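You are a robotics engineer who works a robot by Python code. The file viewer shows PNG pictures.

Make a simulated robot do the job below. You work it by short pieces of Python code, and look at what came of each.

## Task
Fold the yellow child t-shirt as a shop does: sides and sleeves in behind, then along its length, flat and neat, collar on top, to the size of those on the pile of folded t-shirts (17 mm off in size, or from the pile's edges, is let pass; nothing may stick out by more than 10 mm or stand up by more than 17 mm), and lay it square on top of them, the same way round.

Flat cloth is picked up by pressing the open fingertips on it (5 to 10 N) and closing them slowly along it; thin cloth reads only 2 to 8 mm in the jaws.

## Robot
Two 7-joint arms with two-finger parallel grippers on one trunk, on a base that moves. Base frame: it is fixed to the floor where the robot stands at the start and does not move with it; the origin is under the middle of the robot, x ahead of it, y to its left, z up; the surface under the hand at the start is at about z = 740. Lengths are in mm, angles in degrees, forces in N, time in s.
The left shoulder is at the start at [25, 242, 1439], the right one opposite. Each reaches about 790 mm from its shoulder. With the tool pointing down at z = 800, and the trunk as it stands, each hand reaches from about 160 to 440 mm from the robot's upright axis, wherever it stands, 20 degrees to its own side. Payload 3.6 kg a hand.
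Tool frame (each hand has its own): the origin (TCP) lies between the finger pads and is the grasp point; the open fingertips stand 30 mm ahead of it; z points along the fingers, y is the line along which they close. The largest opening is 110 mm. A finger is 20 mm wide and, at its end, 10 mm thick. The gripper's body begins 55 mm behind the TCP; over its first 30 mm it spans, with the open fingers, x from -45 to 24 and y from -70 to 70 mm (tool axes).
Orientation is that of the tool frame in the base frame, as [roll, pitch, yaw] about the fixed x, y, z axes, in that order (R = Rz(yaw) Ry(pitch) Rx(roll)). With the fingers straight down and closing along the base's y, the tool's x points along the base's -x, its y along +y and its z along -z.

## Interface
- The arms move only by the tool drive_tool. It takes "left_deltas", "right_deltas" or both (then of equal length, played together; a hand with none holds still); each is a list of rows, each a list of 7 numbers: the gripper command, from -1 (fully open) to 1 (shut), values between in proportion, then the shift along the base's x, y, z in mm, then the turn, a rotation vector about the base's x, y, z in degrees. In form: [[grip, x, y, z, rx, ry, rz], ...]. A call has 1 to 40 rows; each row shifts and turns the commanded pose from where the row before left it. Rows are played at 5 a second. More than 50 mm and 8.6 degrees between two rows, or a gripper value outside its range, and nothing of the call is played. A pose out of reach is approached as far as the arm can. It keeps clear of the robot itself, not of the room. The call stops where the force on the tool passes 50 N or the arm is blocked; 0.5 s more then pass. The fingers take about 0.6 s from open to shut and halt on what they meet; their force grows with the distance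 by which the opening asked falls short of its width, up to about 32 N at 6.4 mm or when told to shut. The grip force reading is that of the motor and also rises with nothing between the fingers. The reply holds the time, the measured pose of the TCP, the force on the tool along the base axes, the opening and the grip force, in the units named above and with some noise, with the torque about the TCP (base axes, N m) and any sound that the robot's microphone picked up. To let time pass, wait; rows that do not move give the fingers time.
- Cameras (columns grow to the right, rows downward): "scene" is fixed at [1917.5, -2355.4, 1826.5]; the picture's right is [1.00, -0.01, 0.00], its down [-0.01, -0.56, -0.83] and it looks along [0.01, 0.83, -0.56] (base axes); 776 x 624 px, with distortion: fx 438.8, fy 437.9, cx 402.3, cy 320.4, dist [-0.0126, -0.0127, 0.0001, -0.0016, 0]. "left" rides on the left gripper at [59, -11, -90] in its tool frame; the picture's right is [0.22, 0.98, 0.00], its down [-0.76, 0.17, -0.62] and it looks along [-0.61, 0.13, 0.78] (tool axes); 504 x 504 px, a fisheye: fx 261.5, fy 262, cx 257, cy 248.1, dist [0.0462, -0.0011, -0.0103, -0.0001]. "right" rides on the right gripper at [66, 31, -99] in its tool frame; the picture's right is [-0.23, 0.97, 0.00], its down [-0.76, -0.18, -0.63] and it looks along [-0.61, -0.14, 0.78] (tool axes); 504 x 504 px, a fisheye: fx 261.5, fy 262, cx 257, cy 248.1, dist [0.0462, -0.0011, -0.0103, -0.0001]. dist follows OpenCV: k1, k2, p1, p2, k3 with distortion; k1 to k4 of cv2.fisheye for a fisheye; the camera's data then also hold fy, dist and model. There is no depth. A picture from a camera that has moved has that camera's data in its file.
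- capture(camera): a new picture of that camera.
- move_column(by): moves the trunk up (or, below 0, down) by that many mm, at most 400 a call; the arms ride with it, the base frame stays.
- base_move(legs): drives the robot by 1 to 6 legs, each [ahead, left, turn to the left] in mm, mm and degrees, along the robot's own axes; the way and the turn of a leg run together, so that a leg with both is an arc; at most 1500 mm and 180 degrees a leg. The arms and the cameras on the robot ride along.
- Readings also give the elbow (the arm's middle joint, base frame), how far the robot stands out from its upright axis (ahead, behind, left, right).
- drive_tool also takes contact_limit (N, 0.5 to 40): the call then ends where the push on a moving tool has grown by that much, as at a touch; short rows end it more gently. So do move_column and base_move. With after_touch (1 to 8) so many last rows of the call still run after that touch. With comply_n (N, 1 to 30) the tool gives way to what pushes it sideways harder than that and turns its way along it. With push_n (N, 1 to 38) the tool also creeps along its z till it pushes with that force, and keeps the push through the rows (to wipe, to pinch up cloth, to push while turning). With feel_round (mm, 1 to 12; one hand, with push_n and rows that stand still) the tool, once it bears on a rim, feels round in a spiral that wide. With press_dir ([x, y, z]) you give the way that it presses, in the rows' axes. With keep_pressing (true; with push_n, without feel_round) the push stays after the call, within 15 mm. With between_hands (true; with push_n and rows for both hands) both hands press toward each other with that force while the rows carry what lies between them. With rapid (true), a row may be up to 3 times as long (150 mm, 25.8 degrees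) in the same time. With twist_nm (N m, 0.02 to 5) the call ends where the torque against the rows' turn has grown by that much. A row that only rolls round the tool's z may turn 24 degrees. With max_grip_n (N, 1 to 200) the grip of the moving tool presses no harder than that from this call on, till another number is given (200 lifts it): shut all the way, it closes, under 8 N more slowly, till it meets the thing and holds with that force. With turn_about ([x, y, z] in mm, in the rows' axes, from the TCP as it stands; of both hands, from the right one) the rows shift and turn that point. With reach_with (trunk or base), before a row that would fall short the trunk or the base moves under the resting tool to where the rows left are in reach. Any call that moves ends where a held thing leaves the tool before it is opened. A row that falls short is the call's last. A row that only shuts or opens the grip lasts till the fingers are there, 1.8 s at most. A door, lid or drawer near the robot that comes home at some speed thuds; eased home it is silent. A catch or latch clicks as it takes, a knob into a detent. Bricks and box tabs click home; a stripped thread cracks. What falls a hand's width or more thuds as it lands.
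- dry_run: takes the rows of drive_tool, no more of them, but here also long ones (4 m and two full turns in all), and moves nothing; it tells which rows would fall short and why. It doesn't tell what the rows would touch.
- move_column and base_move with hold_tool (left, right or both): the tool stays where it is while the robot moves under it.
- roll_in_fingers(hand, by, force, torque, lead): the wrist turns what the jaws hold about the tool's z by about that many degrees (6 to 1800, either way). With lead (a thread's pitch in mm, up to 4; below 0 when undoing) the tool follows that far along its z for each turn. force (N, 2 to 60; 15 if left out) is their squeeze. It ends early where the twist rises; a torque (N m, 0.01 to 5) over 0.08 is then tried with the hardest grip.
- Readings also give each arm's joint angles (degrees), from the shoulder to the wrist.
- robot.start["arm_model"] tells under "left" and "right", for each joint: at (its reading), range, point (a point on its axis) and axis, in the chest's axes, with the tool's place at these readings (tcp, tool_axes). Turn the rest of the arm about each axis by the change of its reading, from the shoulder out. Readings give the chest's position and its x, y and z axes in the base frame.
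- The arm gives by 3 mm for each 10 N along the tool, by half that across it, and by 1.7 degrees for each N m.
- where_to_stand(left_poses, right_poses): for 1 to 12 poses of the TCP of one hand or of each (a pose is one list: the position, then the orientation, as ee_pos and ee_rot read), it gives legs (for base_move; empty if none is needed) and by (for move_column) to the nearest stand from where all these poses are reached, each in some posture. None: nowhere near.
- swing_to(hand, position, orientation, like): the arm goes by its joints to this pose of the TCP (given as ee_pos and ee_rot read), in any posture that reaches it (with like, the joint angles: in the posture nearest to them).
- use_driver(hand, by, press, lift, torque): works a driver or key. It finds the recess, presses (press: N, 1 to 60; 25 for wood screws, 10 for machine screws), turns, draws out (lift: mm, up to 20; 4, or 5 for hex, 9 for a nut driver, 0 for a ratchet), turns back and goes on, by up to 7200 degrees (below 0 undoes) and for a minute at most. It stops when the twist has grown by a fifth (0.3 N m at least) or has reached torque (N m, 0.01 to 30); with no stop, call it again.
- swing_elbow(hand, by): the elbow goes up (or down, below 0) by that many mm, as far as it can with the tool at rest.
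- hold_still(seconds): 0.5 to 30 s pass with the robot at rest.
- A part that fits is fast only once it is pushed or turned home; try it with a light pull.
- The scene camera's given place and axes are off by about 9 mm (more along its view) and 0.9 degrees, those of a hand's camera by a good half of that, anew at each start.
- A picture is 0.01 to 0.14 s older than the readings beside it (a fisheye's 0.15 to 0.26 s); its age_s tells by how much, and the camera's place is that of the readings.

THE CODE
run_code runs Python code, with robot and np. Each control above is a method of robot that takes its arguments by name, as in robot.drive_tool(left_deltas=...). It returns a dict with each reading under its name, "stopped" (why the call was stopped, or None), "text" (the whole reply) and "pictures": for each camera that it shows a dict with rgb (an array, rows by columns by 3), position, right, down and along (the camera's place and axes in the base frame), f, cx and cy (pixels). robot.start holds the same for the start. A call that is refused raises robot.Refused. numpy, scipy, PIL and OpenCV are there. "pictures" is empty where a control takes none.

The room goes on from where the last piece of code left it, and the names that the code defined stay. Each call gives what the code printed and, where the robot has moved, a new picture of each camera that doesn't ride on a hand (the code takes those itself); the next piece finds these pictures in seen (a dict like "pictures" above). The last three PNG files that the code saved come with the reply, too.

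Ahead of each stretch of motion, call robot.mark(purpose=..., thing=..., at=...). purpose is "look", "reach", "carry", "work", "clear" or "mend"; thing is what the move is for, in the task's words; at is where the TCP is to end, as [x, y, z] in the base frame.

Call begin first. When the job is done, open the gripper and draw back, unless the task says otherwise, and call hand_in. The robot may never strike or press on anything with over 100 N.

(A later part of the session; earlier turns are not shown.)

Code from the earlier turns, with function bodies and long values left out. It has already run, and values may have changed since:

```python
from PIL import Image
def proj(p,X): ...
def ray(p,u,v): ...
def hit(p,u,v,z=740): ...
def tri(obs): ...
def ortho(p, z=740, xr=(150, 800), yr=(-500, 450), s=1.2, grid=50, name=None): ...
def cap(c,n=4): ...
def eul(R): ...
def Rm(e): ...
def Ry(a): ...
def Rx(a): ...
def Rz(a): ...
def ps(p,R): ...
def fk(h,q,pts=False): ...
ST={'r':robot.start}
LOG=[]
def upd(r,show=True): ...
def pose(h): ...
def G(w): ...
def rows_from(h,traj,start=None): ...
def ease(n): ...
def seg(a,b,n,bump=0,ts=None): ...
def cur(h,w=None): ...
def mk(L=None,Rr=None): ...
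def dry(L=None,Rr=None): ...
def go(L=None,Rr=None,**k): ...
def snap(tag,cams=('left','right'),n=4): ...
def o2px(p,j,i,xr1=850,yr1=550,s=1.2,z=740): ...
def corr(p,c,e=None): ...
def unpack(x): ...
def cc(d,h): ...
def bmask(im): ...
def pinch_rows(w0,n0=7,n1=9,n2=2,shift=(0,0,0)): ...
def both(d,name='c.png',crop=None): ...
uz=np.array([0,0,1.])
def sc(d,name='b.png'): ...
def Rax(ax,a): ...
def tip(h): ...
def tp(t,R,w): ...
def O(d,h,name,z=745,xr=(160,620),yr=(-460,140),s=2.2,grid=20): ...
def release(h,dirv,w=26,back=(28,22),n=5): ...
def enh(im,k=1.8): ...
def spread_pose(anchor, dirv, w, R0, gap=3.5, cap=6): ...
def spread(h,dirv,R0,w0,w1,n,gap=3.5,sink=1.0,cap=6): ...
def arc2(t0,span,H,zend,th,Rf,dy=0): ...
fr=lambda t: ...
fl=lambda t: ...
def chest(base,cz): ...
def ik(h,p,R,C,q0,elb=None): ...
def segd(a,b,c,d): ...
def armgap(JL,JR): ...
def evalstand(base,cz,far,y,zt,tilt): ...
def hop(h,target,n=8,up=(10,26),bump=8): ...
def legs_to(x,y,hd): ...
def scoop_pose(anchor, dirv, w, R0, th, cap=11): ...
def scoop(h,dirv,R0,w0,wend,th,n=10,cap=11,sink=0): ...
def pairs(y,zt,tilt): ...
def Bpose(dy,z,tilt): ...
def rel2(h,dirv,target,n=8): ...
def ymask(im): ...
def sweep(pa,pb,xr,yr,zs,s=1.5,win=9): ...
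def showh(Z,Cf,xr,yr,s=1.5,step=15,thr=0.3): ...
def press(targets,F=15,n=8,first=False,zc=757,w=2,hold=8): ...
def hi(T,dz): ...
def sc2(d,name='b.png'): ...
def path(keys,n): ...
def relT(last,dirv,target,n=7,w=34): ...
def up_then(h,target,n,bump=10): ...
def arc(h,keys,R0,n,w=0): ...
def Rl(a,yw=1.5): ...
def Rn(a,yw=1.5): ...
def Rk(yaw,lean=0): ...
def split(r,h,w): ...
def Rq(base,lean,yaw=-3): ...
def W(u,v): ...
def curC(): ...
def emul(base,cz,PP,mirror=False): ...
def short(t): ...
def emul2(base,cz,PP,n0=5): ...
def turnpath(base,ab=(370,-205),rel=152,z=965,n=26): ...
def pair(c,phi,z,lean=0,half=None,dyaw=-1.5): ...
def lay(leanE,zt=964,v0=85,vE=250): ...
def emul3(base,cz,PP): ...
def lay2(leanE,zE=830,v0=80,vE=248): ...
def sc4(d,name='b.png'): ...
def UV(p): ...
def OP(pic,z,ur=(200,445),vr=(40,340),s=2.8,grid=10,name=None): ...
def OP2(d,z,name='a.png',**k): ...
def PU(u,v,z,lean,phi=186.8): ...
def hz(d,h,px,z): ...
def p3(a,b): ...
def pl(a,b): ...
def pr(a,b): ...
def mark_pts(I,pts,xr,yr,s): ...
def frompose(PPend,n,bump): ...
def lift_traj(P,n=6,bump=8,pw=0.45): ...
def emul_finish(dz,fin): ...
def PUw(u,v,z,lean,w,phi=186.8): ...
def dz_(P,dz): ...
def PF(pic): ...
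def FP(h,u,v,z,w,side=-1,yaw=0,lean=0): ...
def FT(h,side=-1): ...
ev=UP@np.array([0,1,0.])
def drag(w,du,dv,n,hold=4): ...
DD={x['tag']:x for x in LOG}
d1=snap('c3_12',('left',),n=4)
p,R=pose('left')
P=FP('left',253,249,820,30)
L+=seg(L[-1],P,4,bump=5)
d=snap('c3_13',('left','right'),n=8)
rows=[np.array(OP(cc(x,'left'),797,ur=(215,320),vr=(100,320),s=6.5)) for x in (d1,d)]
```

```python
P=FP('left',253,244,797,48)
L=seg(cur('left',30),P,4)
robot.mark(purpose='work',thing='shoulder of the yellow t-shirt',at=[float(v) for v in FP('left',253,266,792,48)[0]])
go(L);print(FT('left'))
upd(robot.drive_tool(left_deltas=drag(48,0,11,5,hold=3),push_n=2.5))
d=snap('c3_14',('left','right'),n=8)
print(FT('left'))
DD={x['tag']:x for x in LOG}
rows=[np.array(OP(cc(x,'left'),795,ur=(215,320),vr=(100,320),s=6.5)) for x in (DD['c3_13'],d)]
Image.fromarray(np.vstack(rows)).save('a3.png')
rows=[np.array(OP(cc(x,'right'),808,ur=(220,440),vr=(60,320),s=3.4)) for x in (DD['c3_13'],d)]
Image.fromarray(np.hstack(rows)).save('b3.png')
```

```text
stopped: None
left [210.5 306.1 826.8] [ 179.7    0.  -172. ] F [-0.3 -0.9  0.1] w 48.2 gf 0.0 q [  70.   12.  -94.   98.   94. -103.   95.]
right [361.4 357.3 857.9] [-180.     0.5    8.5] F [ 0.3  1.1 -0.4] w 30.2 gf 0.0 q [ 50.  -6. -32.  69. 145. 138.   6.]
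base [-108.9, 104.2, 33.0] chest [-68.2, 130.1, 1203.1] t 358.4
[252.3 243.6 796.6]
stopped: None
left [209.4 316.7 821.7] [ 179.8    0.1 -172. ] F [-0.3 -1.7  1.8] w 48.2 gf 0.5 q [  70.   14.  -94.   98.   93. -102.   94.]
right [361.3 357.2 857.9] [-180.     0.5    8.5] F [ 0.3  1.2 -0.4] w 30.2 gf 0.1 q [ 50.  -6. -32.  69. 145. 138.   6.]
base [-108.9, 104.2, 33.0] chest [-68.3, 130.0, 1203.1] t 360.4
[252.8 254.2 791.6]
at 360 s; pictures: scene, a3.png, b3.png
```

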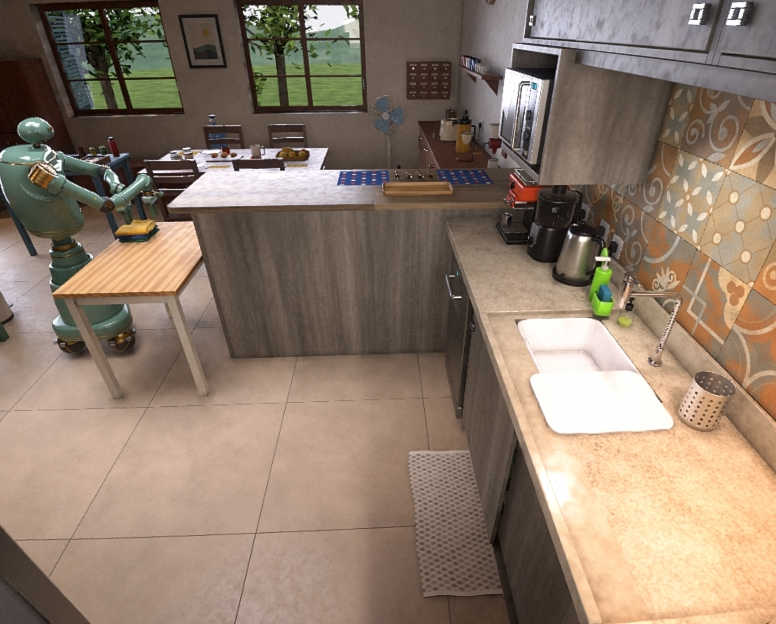

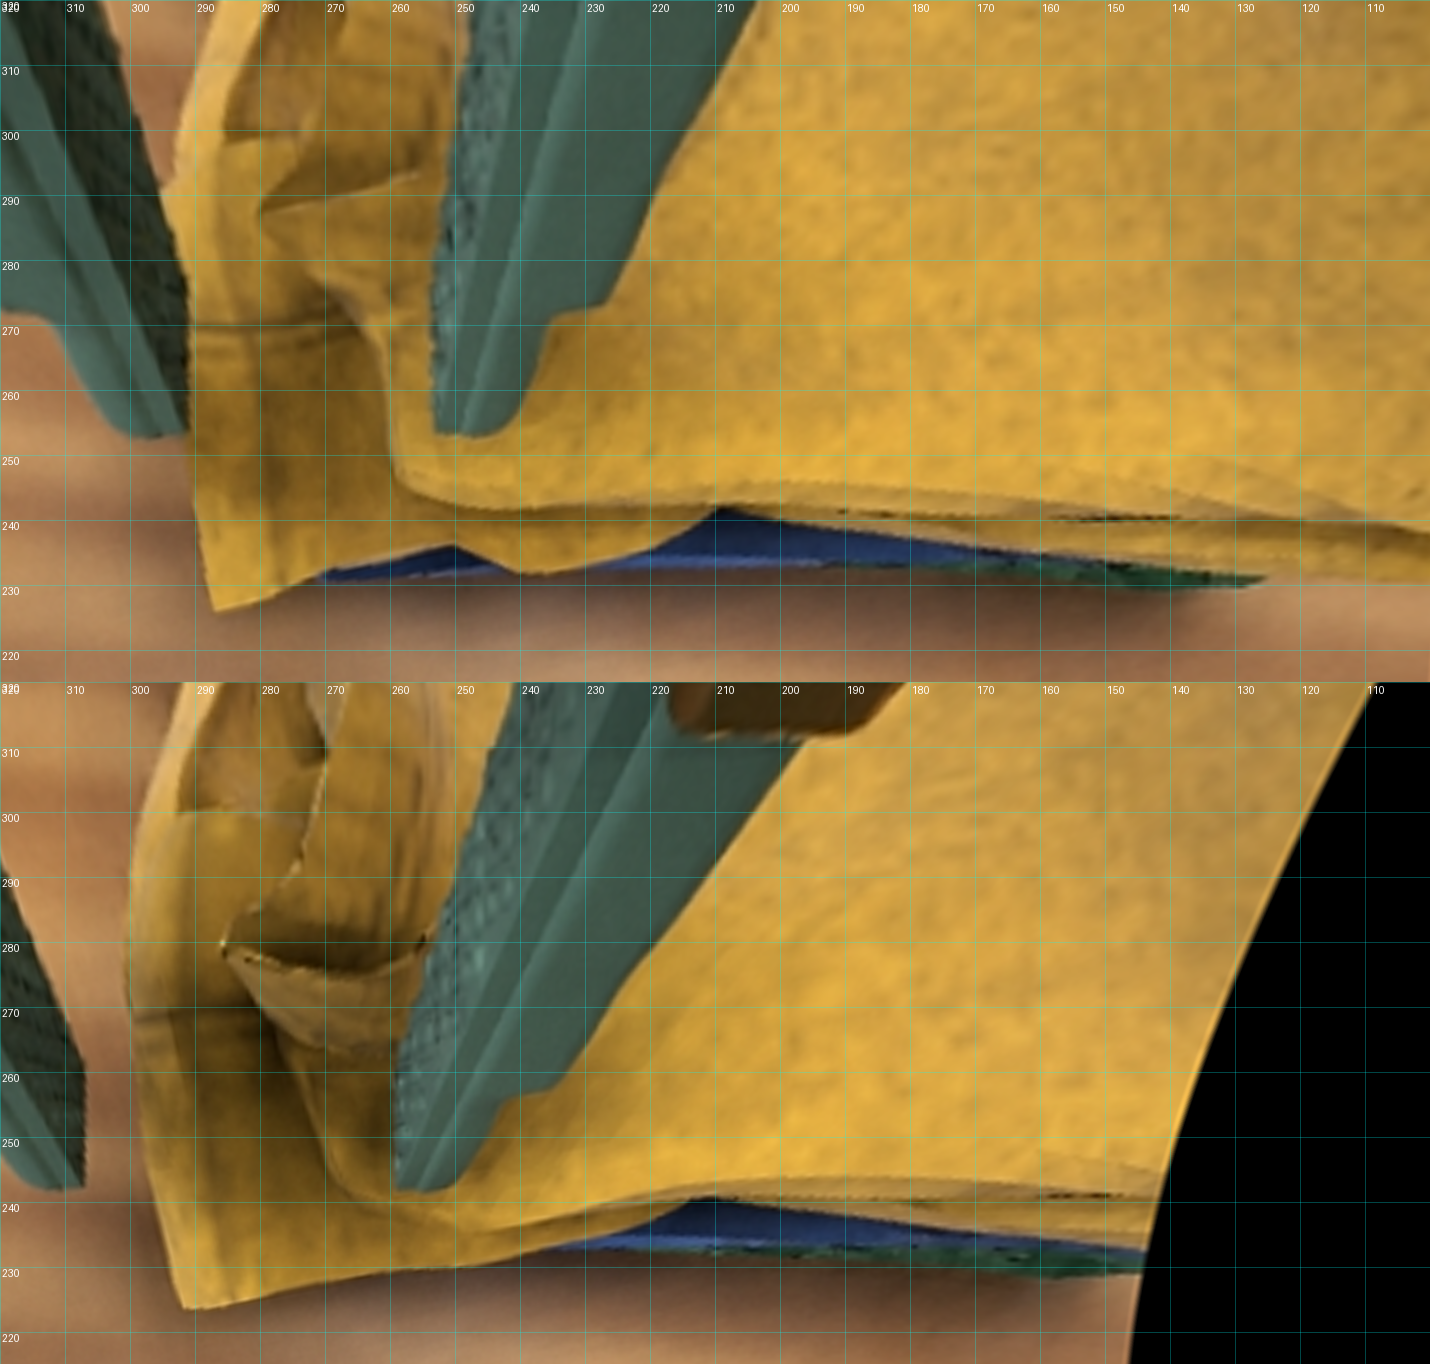

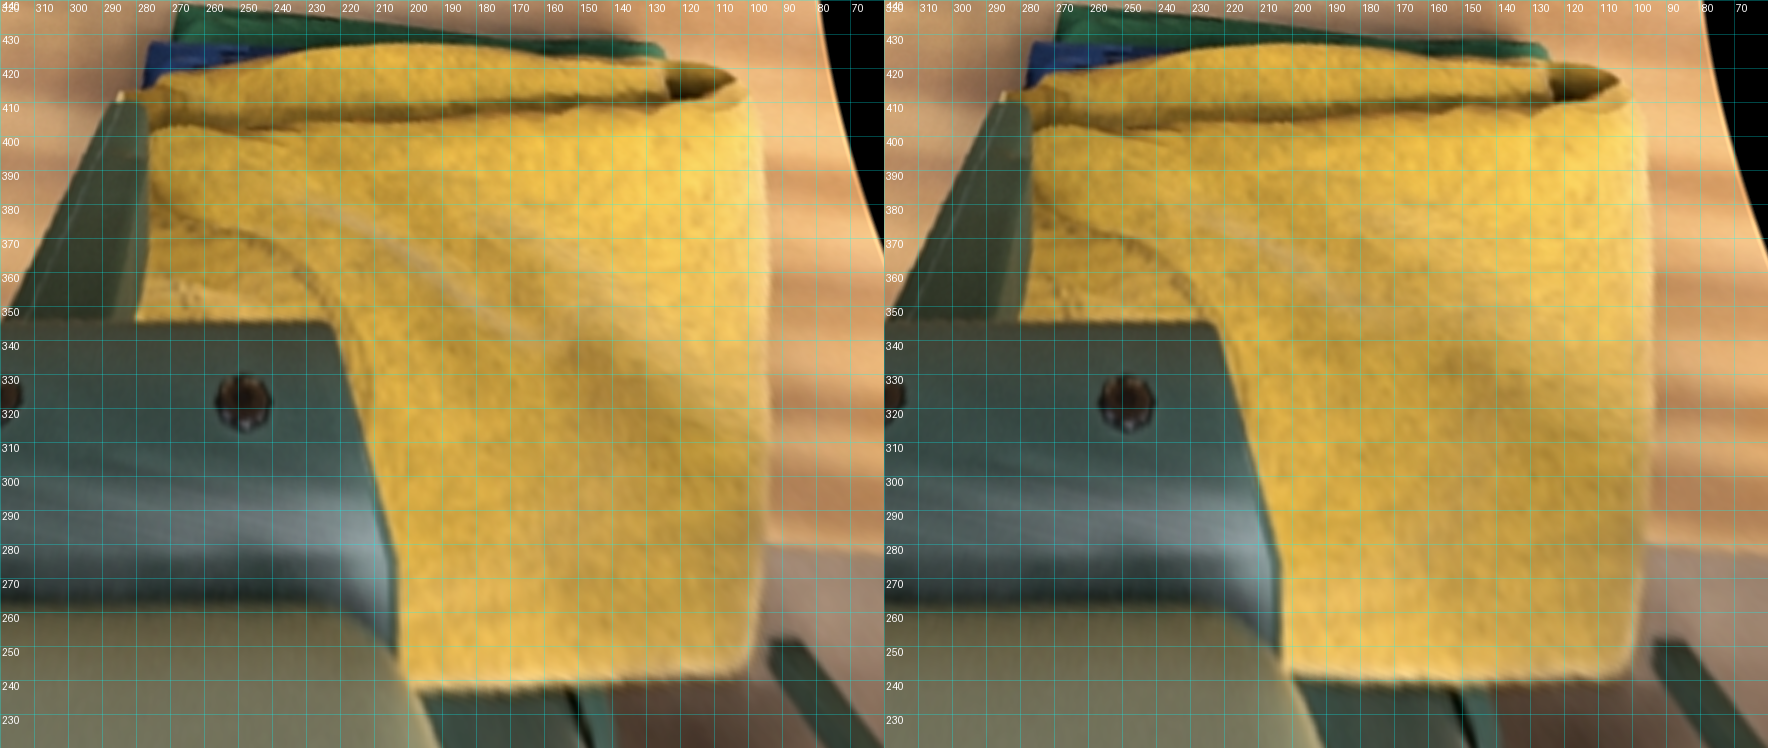

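```python
upd(robot.drive_tool(left_deltas=drag(48,1,9,4,hold=0),push_n=2.2))
d=snap('c3_15',('left','right'),n=8)
print(FT('left'))
DD={x['tag']:x for x in LOG}
rows=[np.array(OP(cc(x,'left'),795,ur=(215,320),vr=(100,320),s=6.5)) for x in (DD['c3_14'],d)]
Image.fromarray(np.vstack(rows)).save('a4.png')
rows=[np.array(OP(cc(x,'right'),808,ur=(220,440),vr=(60,320),s=3.4)) for x in (DD['c3_14'],d)]
Image.fromarray(np.hstack(rows)).save('b4.png')
```

```text
stopped: None
left [209.1 325.7 821. ] [ 179.8    0.1 -172. ] F [ 0.  -1.2  0.8] w 48.2 gf 0.5 q [  70.   15.  -93.   99.   93. -101.   92.]
right [361.4 357.1 857.9] [-180.     0.5    8.5] F [ 0.4  1.1 -0.3] w 30.2 gf 0.0 q [ 50.  -6. -32.  69. 145. 138.   6.]
base [-108.9, 104.2, 33.0] chest [-68.2, 129.8, 1203.1] t 361.7
[253.8 263.1 790.9]
at 362 s; pictures: scene, a4.png, b4.png
```

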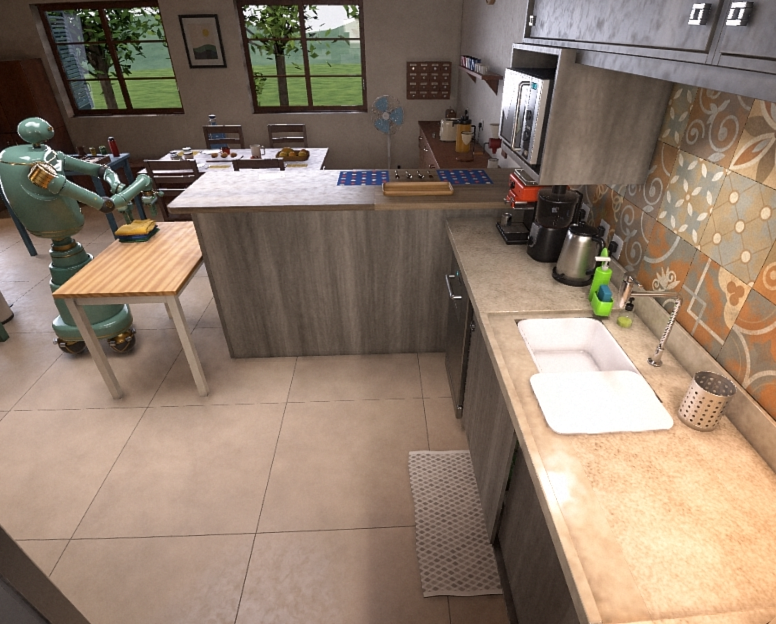

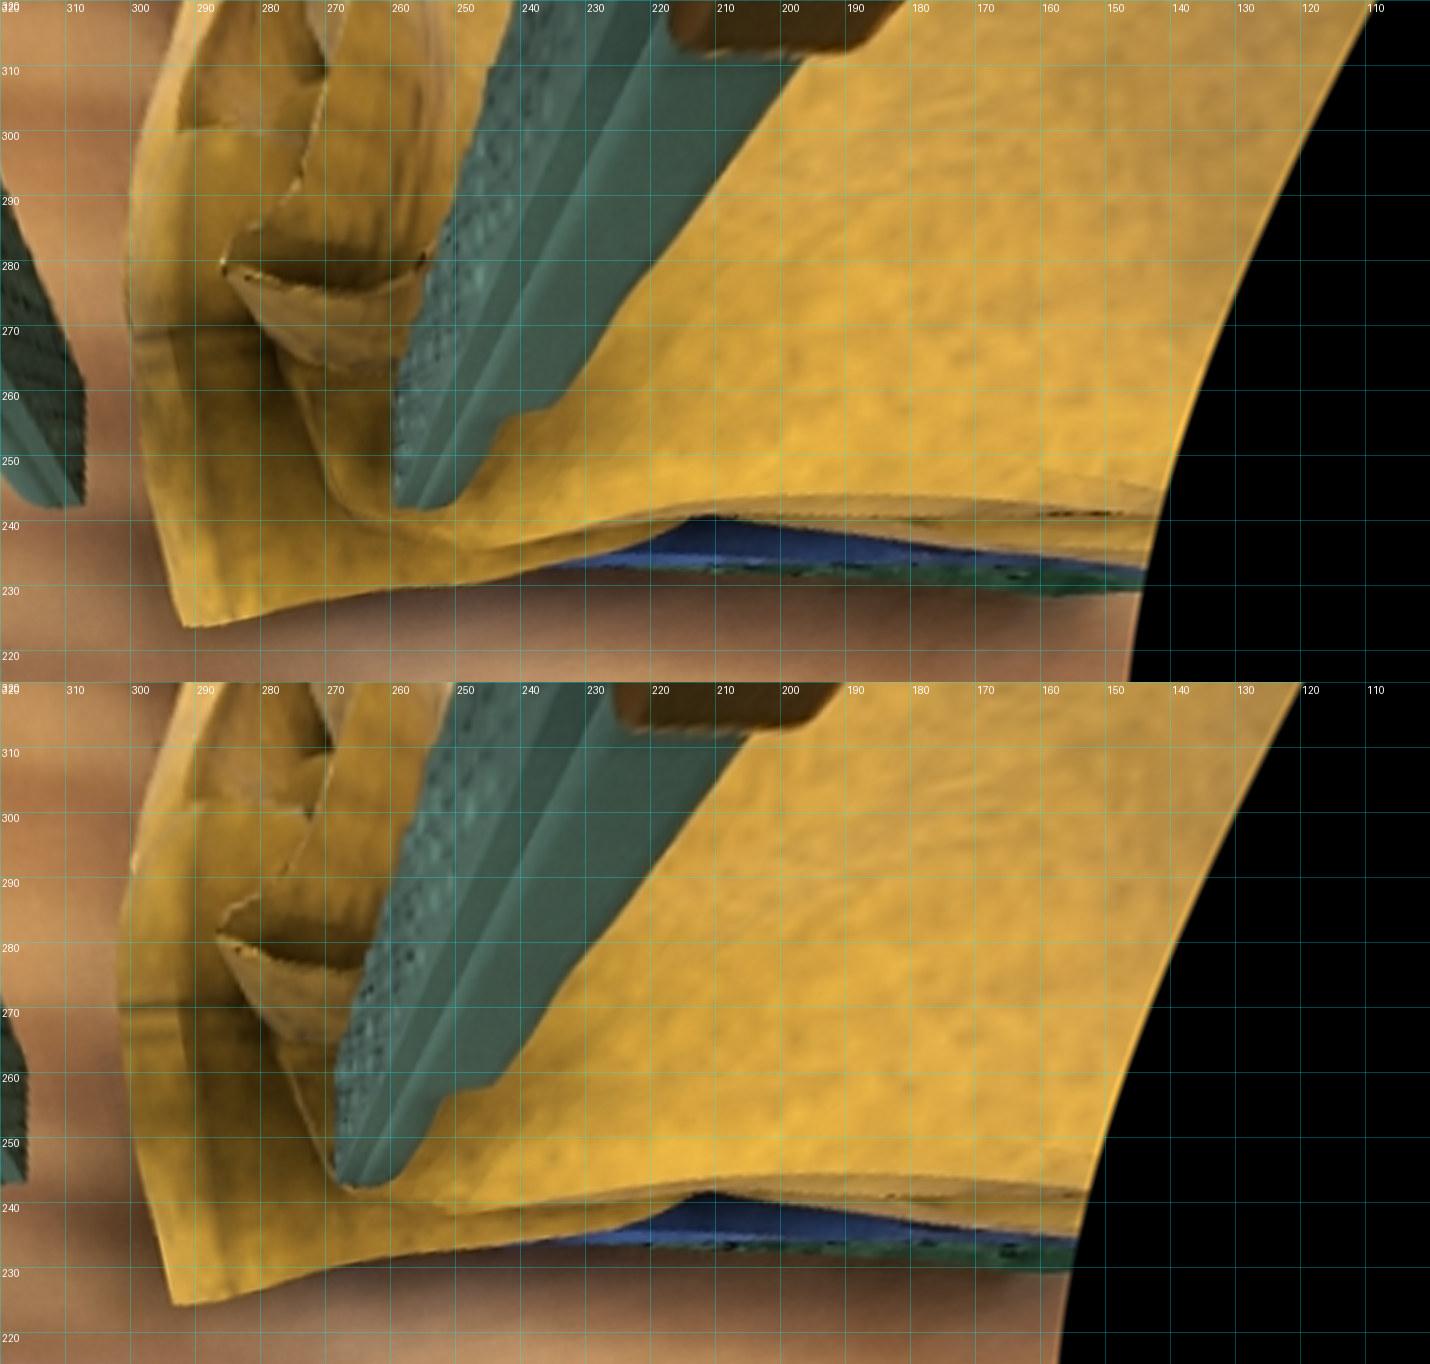

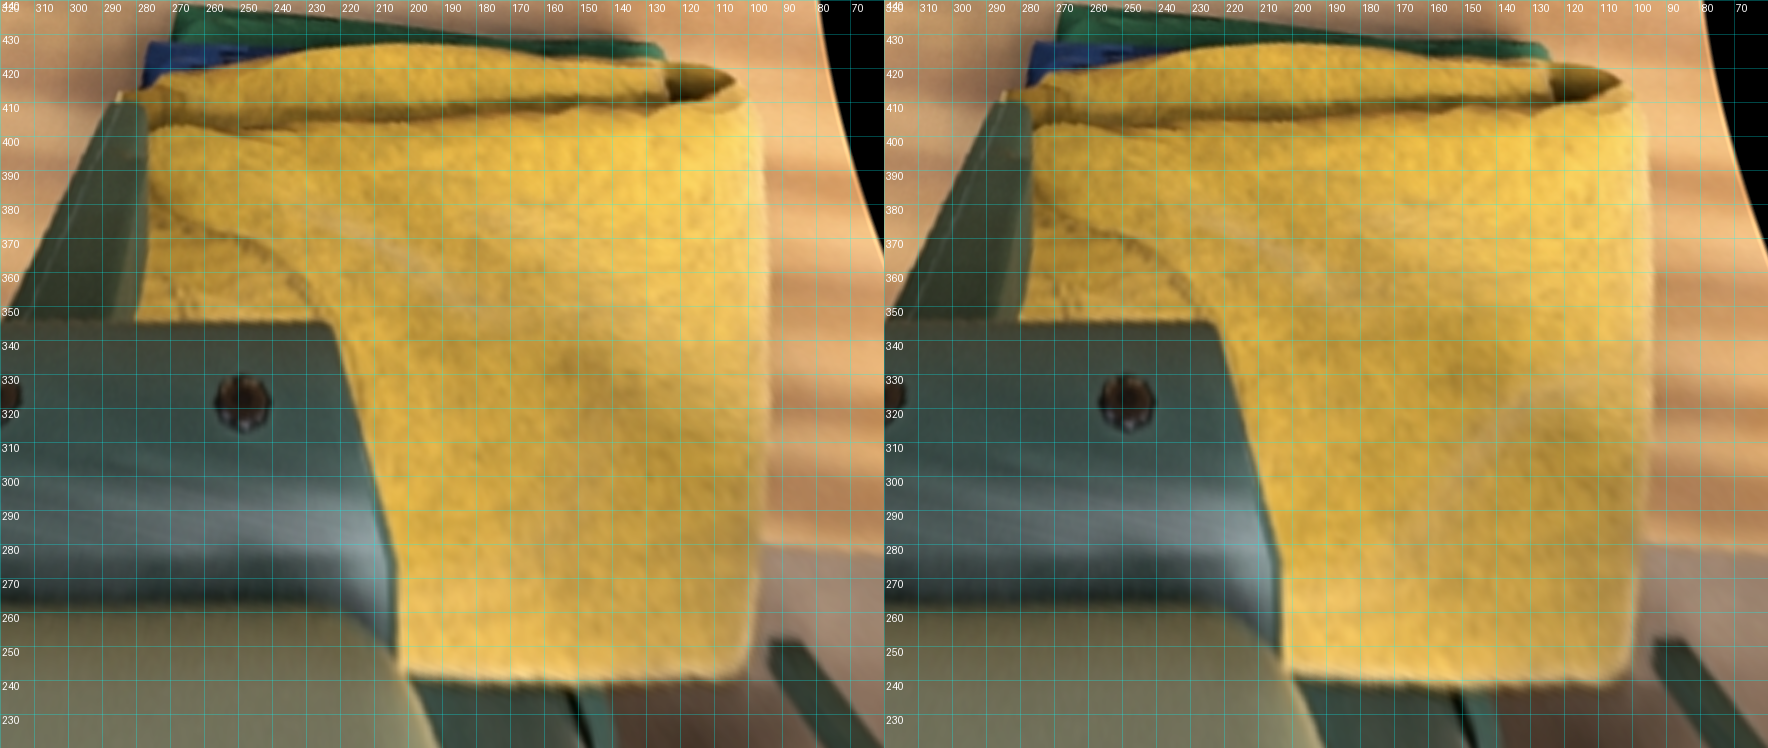

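```python
upd(robot.drive_tool(left_deltas=drag(48,1,9,4,hold=4),push_n=5.5))
d=snap('c3_16',('left','right'),n=8)
print(FT('left'))
DD={x['tag']:x for x in LOG}
rows=[np.array(OP(cc(x,'left'),795,ur=(215,320),vr=(100,320),s=6.5)) for x in (DD['c3_15'],d)]
Image.fromarray(np.vstack(rows)).save('a5.png')
rows=[np.array(OP(cc(x,'right'),808,ur=(220,440),vr=(60,320),s=3.4)) for x in (DD['c3_15'],d)]
Image.fromarray(np.hstack(rows)).save('b5.png')
```

```text
stopped: None
left [208.4 334.7 818.5] [-179.9    0.1 -172. ] F [-0.4 -3.2  3.8] w 48.4 gf 0.7 q [  70.   16.  -93.   99.   93. -100.   90.]
right [361.2 357.  858.1] [-180.     0.5    8.5] F [ 0.2  1.2 -0.2] w 30.2 gf 0.2 q [ 50.  -6. -32.  69. 145. 138.   6.]
base [-108.9, 104.2, 33.0] chest [-68.4, 129.6, 1203.1] t 363.8
[254.4 271.9 788.6]
at 364 s; pictures: scene, a5.png, b5.png
```

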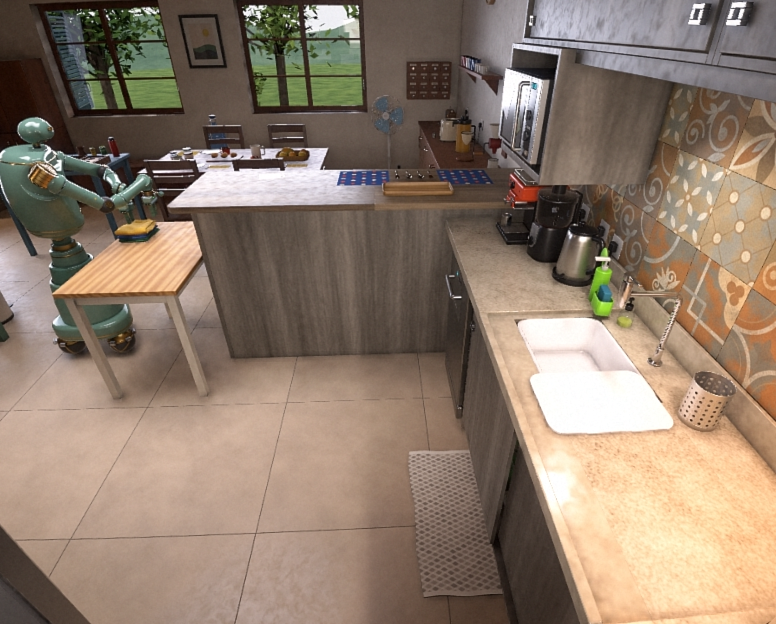

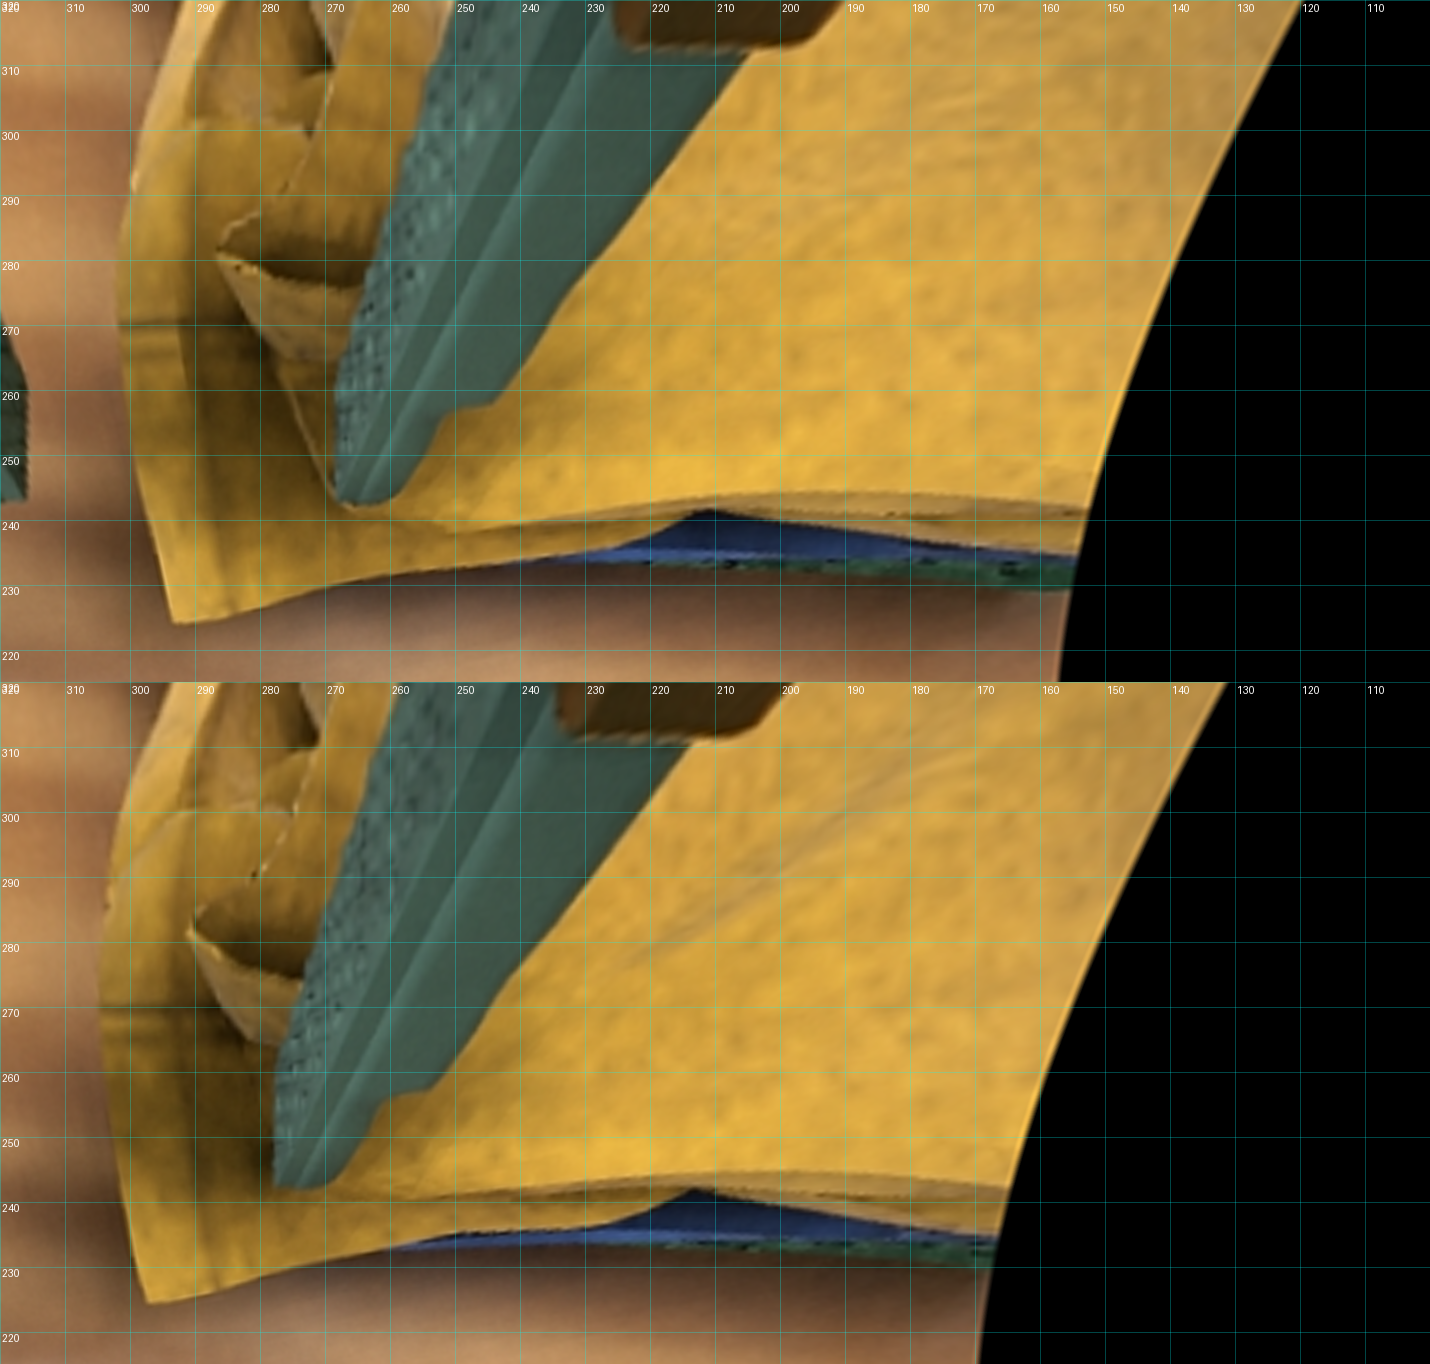

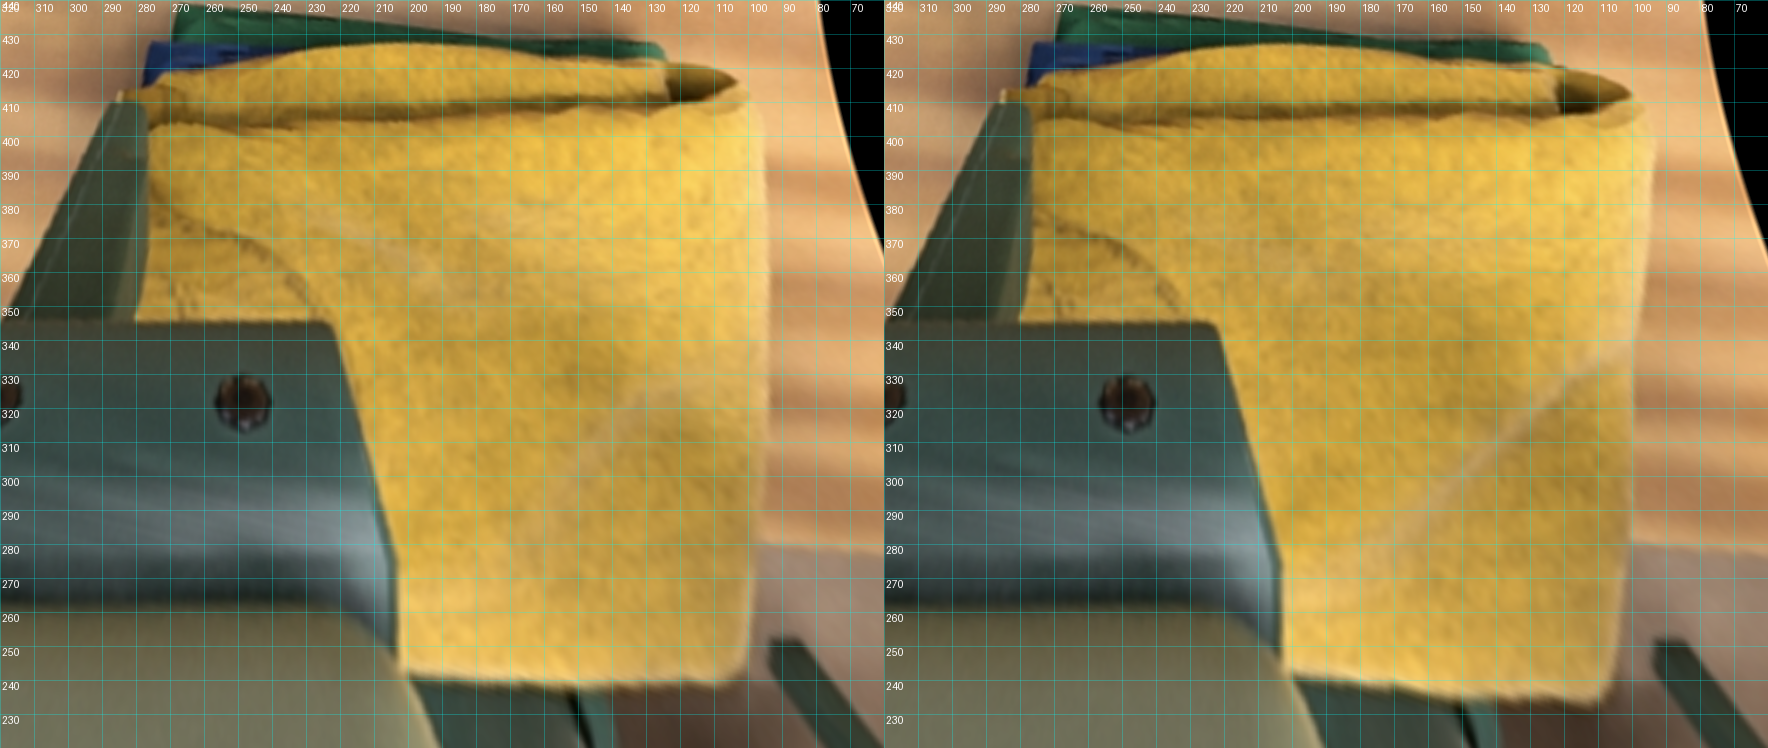

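```python
p,R=pose('left')
PL=FP('left',311,266,842,40,side=0)
PR=FP('right',418,196,830,80,side=0)
L=[(p+uz*10,R,48),(p+uz*28,R,48)];L+=seg(L[-1],PL,5,bump=8)
Rr=seg(cur('right',30),PR,7,bump=6)
t=robot.dry_run(**mk(L,Rr))['text'];print(t[:400])
if t.startswith('every'):
    robot.mark(purpose='reach',thing='collar of the yellow t-shirt',at=[float(v) for v in PL[0]])
    go(L,Rr)
    d=snap('c3_17',('left','right'),n=8)
    OP2(d,798,'a.png',ur=(200,450),vr=(60,330),s=3.3);both(d,'c.png')
```

```text
every row is in reach
stopped: None
left [269.7 309.2 870.1] [ 179.4   -0.3 -171.6] F [-0.2 -0.7 -0.1] w 40.3 gf 0.1 q [  77.    6.  -91.   87.  103. -105.   90.]
right [384.7 253.8 860. ] [179.9  -0.4   8.4] F [ 0.3  1.2 -0.3] w 80.1 gf 0.1 q [ 42.  11. -32.  91. 146. 150.  -2.]
base [-108.9, 104.2, 33.0] chest [-68.2, 130.0, 1203.1] t 365.8
at 366 s; pictures: scene, a.png, c.png
```

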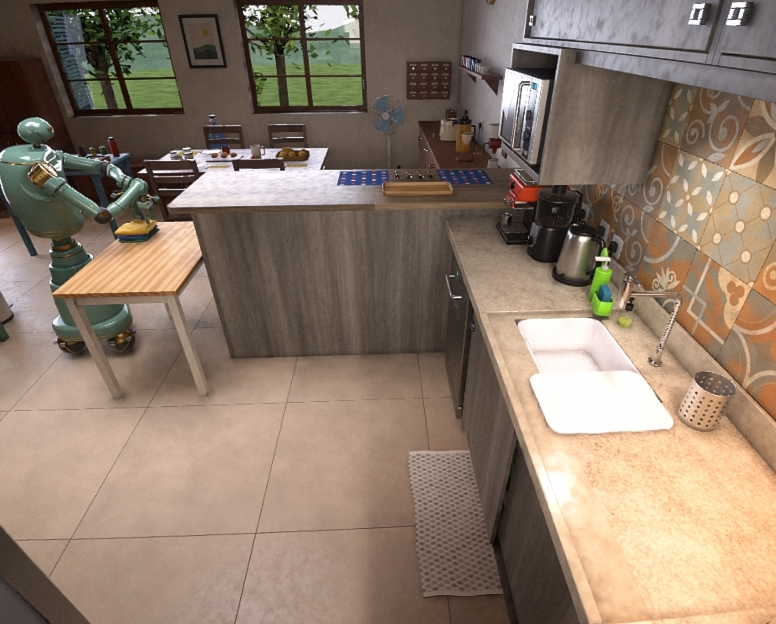

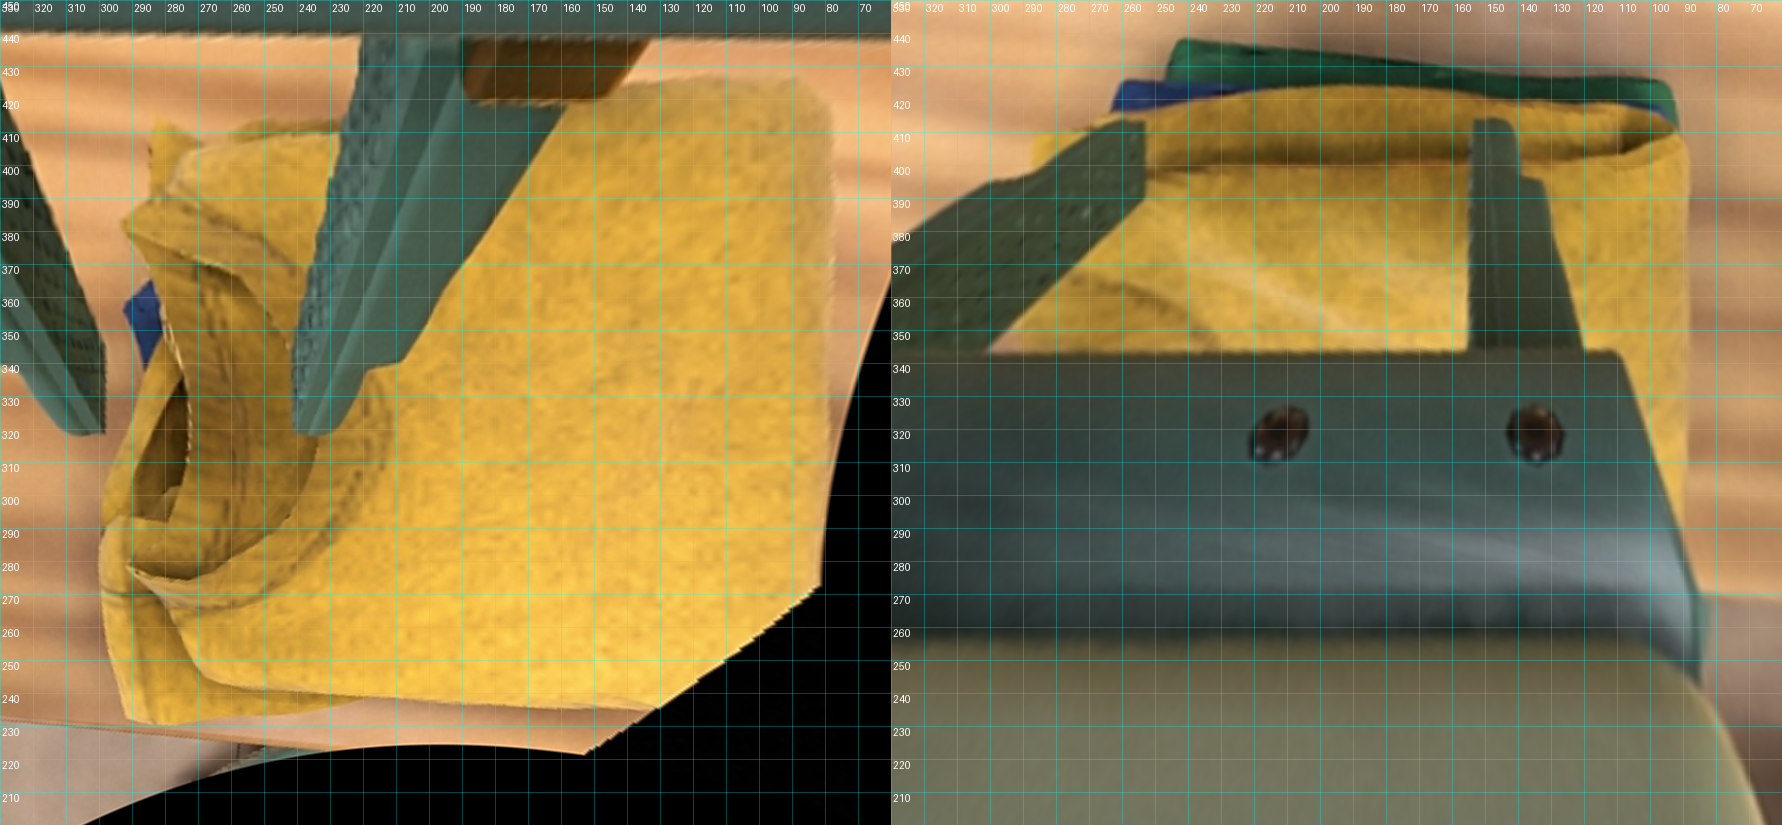

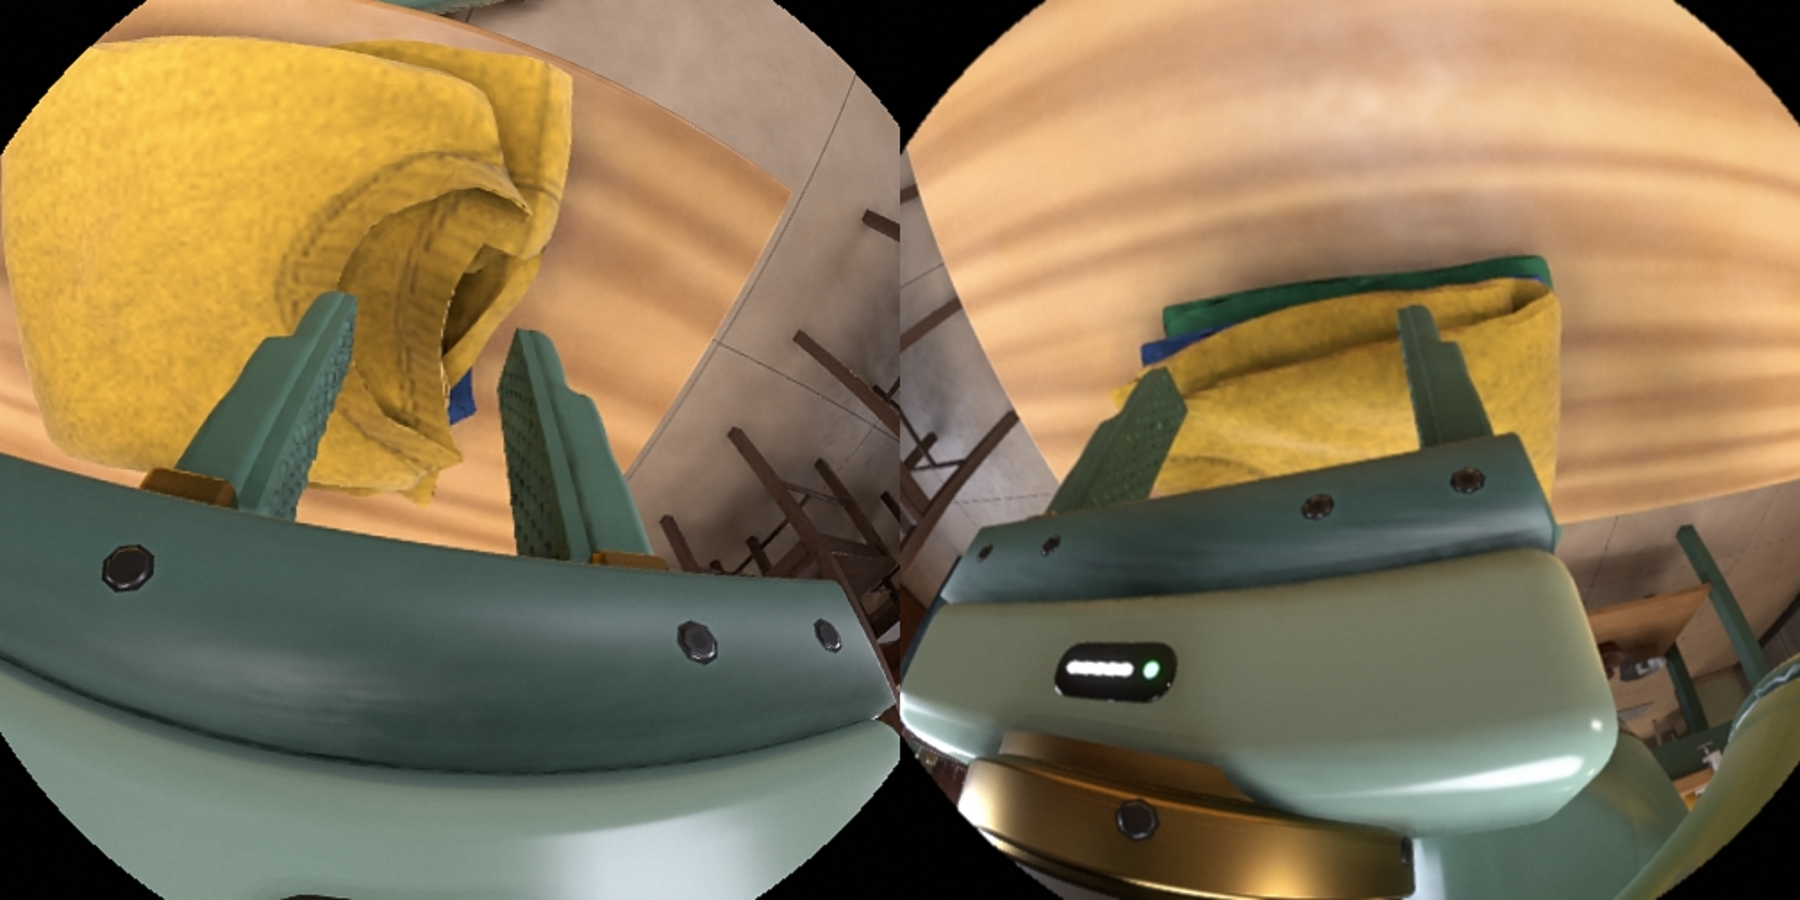

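```python
def LC(u,v,z,lean,w,h='left'):
    """pose with the inner tip corner of the lower (+v) finger at (u,v,z)"""
    phi=188.3;R=Rax(Rz(phi)@np.array([1,0,0.]),lean)@Rk(phi if h=='left' else phi+180)
    e=R[:,1]*np.sign(R[:,1]@ev)
    return tp(np.r_[W(u,v),z]-w/2*e,R,w)
def LCm(h='left'):
    p,R=pose(h);w=ST['r'][h+'_width'];e=R[:,1]*np.sign(R[:,1]@ev);return UV(p+30*R[:,2]+w/2*e)
PL=LC(317,284,812,42,24);PR=FP('right',415.5,196,793,80,side=0)
L=seg(cur('left',40),PL,8);Rr=seg(cur('right',80),PR,8)
L2=[LC(317,282,803,42,24),LC(317,279,798,42,24),LC(317,270,797.5,42,24),LC(317,262,797.5,42,24),LC(317,262,797.5,42,0),LC(317,290,806,42,0)]
t=robot.dry_run(**mk(L+L2,Rr+[FP('right',415.5,196,786,80,side=0)]*6))['text'];print(t[:500])
if t.startswith('every'):
    robot.mark(purpose='reach',thing='collar of the yellow t-shirt',at=[float(v) for v in L2[3][0]])
    go(L,Rr)
    upd(robot.drive_tool(right_deltas=[[G(80),0,0,-2,0,0,0]]*6,contact_limit=4))
    print(FT('right'),LCm(),split(ST['r'],'right',80))
    d=snap('c3_18',('left','right'),n=8)
    OP2(d,798,'a.png',ur=(200,450),vr=(60,330),s=3.3);both(d,'c.png')
```

```text
every row is in reach
stopped: None
left [271.6 337.8 842.3] [-137.6    0.1 -171.7] F [-0.4 -1.3 -0.5] w 24.4 gf 0.1 q [ 57.  19. -68.  78. 115. -83.  44.]
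right [383.1 254.4 822.8] [-180.     0.2    8.4] F [0.7 0.9 0.2] w 80.1 gf 0.0 q [ 38.   8. -29.  87. 147. 141.  -0.]
base [-108.9, 104.2, 33.0] chest [-68.1, 130.0, 1202.8] t 368.4
stopped: stopped in row 6 (right hand): the force on the tool changed by as much as was asked; the commanded pose now lies on the row's line, as far along as the tool got
left [271.3 337.5 842.3] [-137.7    0.1 -171.7] F [-0.4 -1.3 -0.5] w 24.4 gf 0.1 q [ 57.  19. -68.  78. 115. -83.  44.]
right [382.8 254.6 817.8] [-180.     0.2    8.4] F [ 0.5 -0.5  1.6] w 80.1 gf 0.1 q [ 36.   6. -26.  86. 144. 140.  -2.]
base [-108.9, 104.2, 33.0] chest [-68.5, 129.7, 1203.2] t 370.1
[415.5 151.6 787.8] [317.2 283.6 811.9] ('load on +y finger', np.float64(0.5), 'on -y finger', np.float64(1.1))
at 370 s; pictures: scene, a.png, c.png
```

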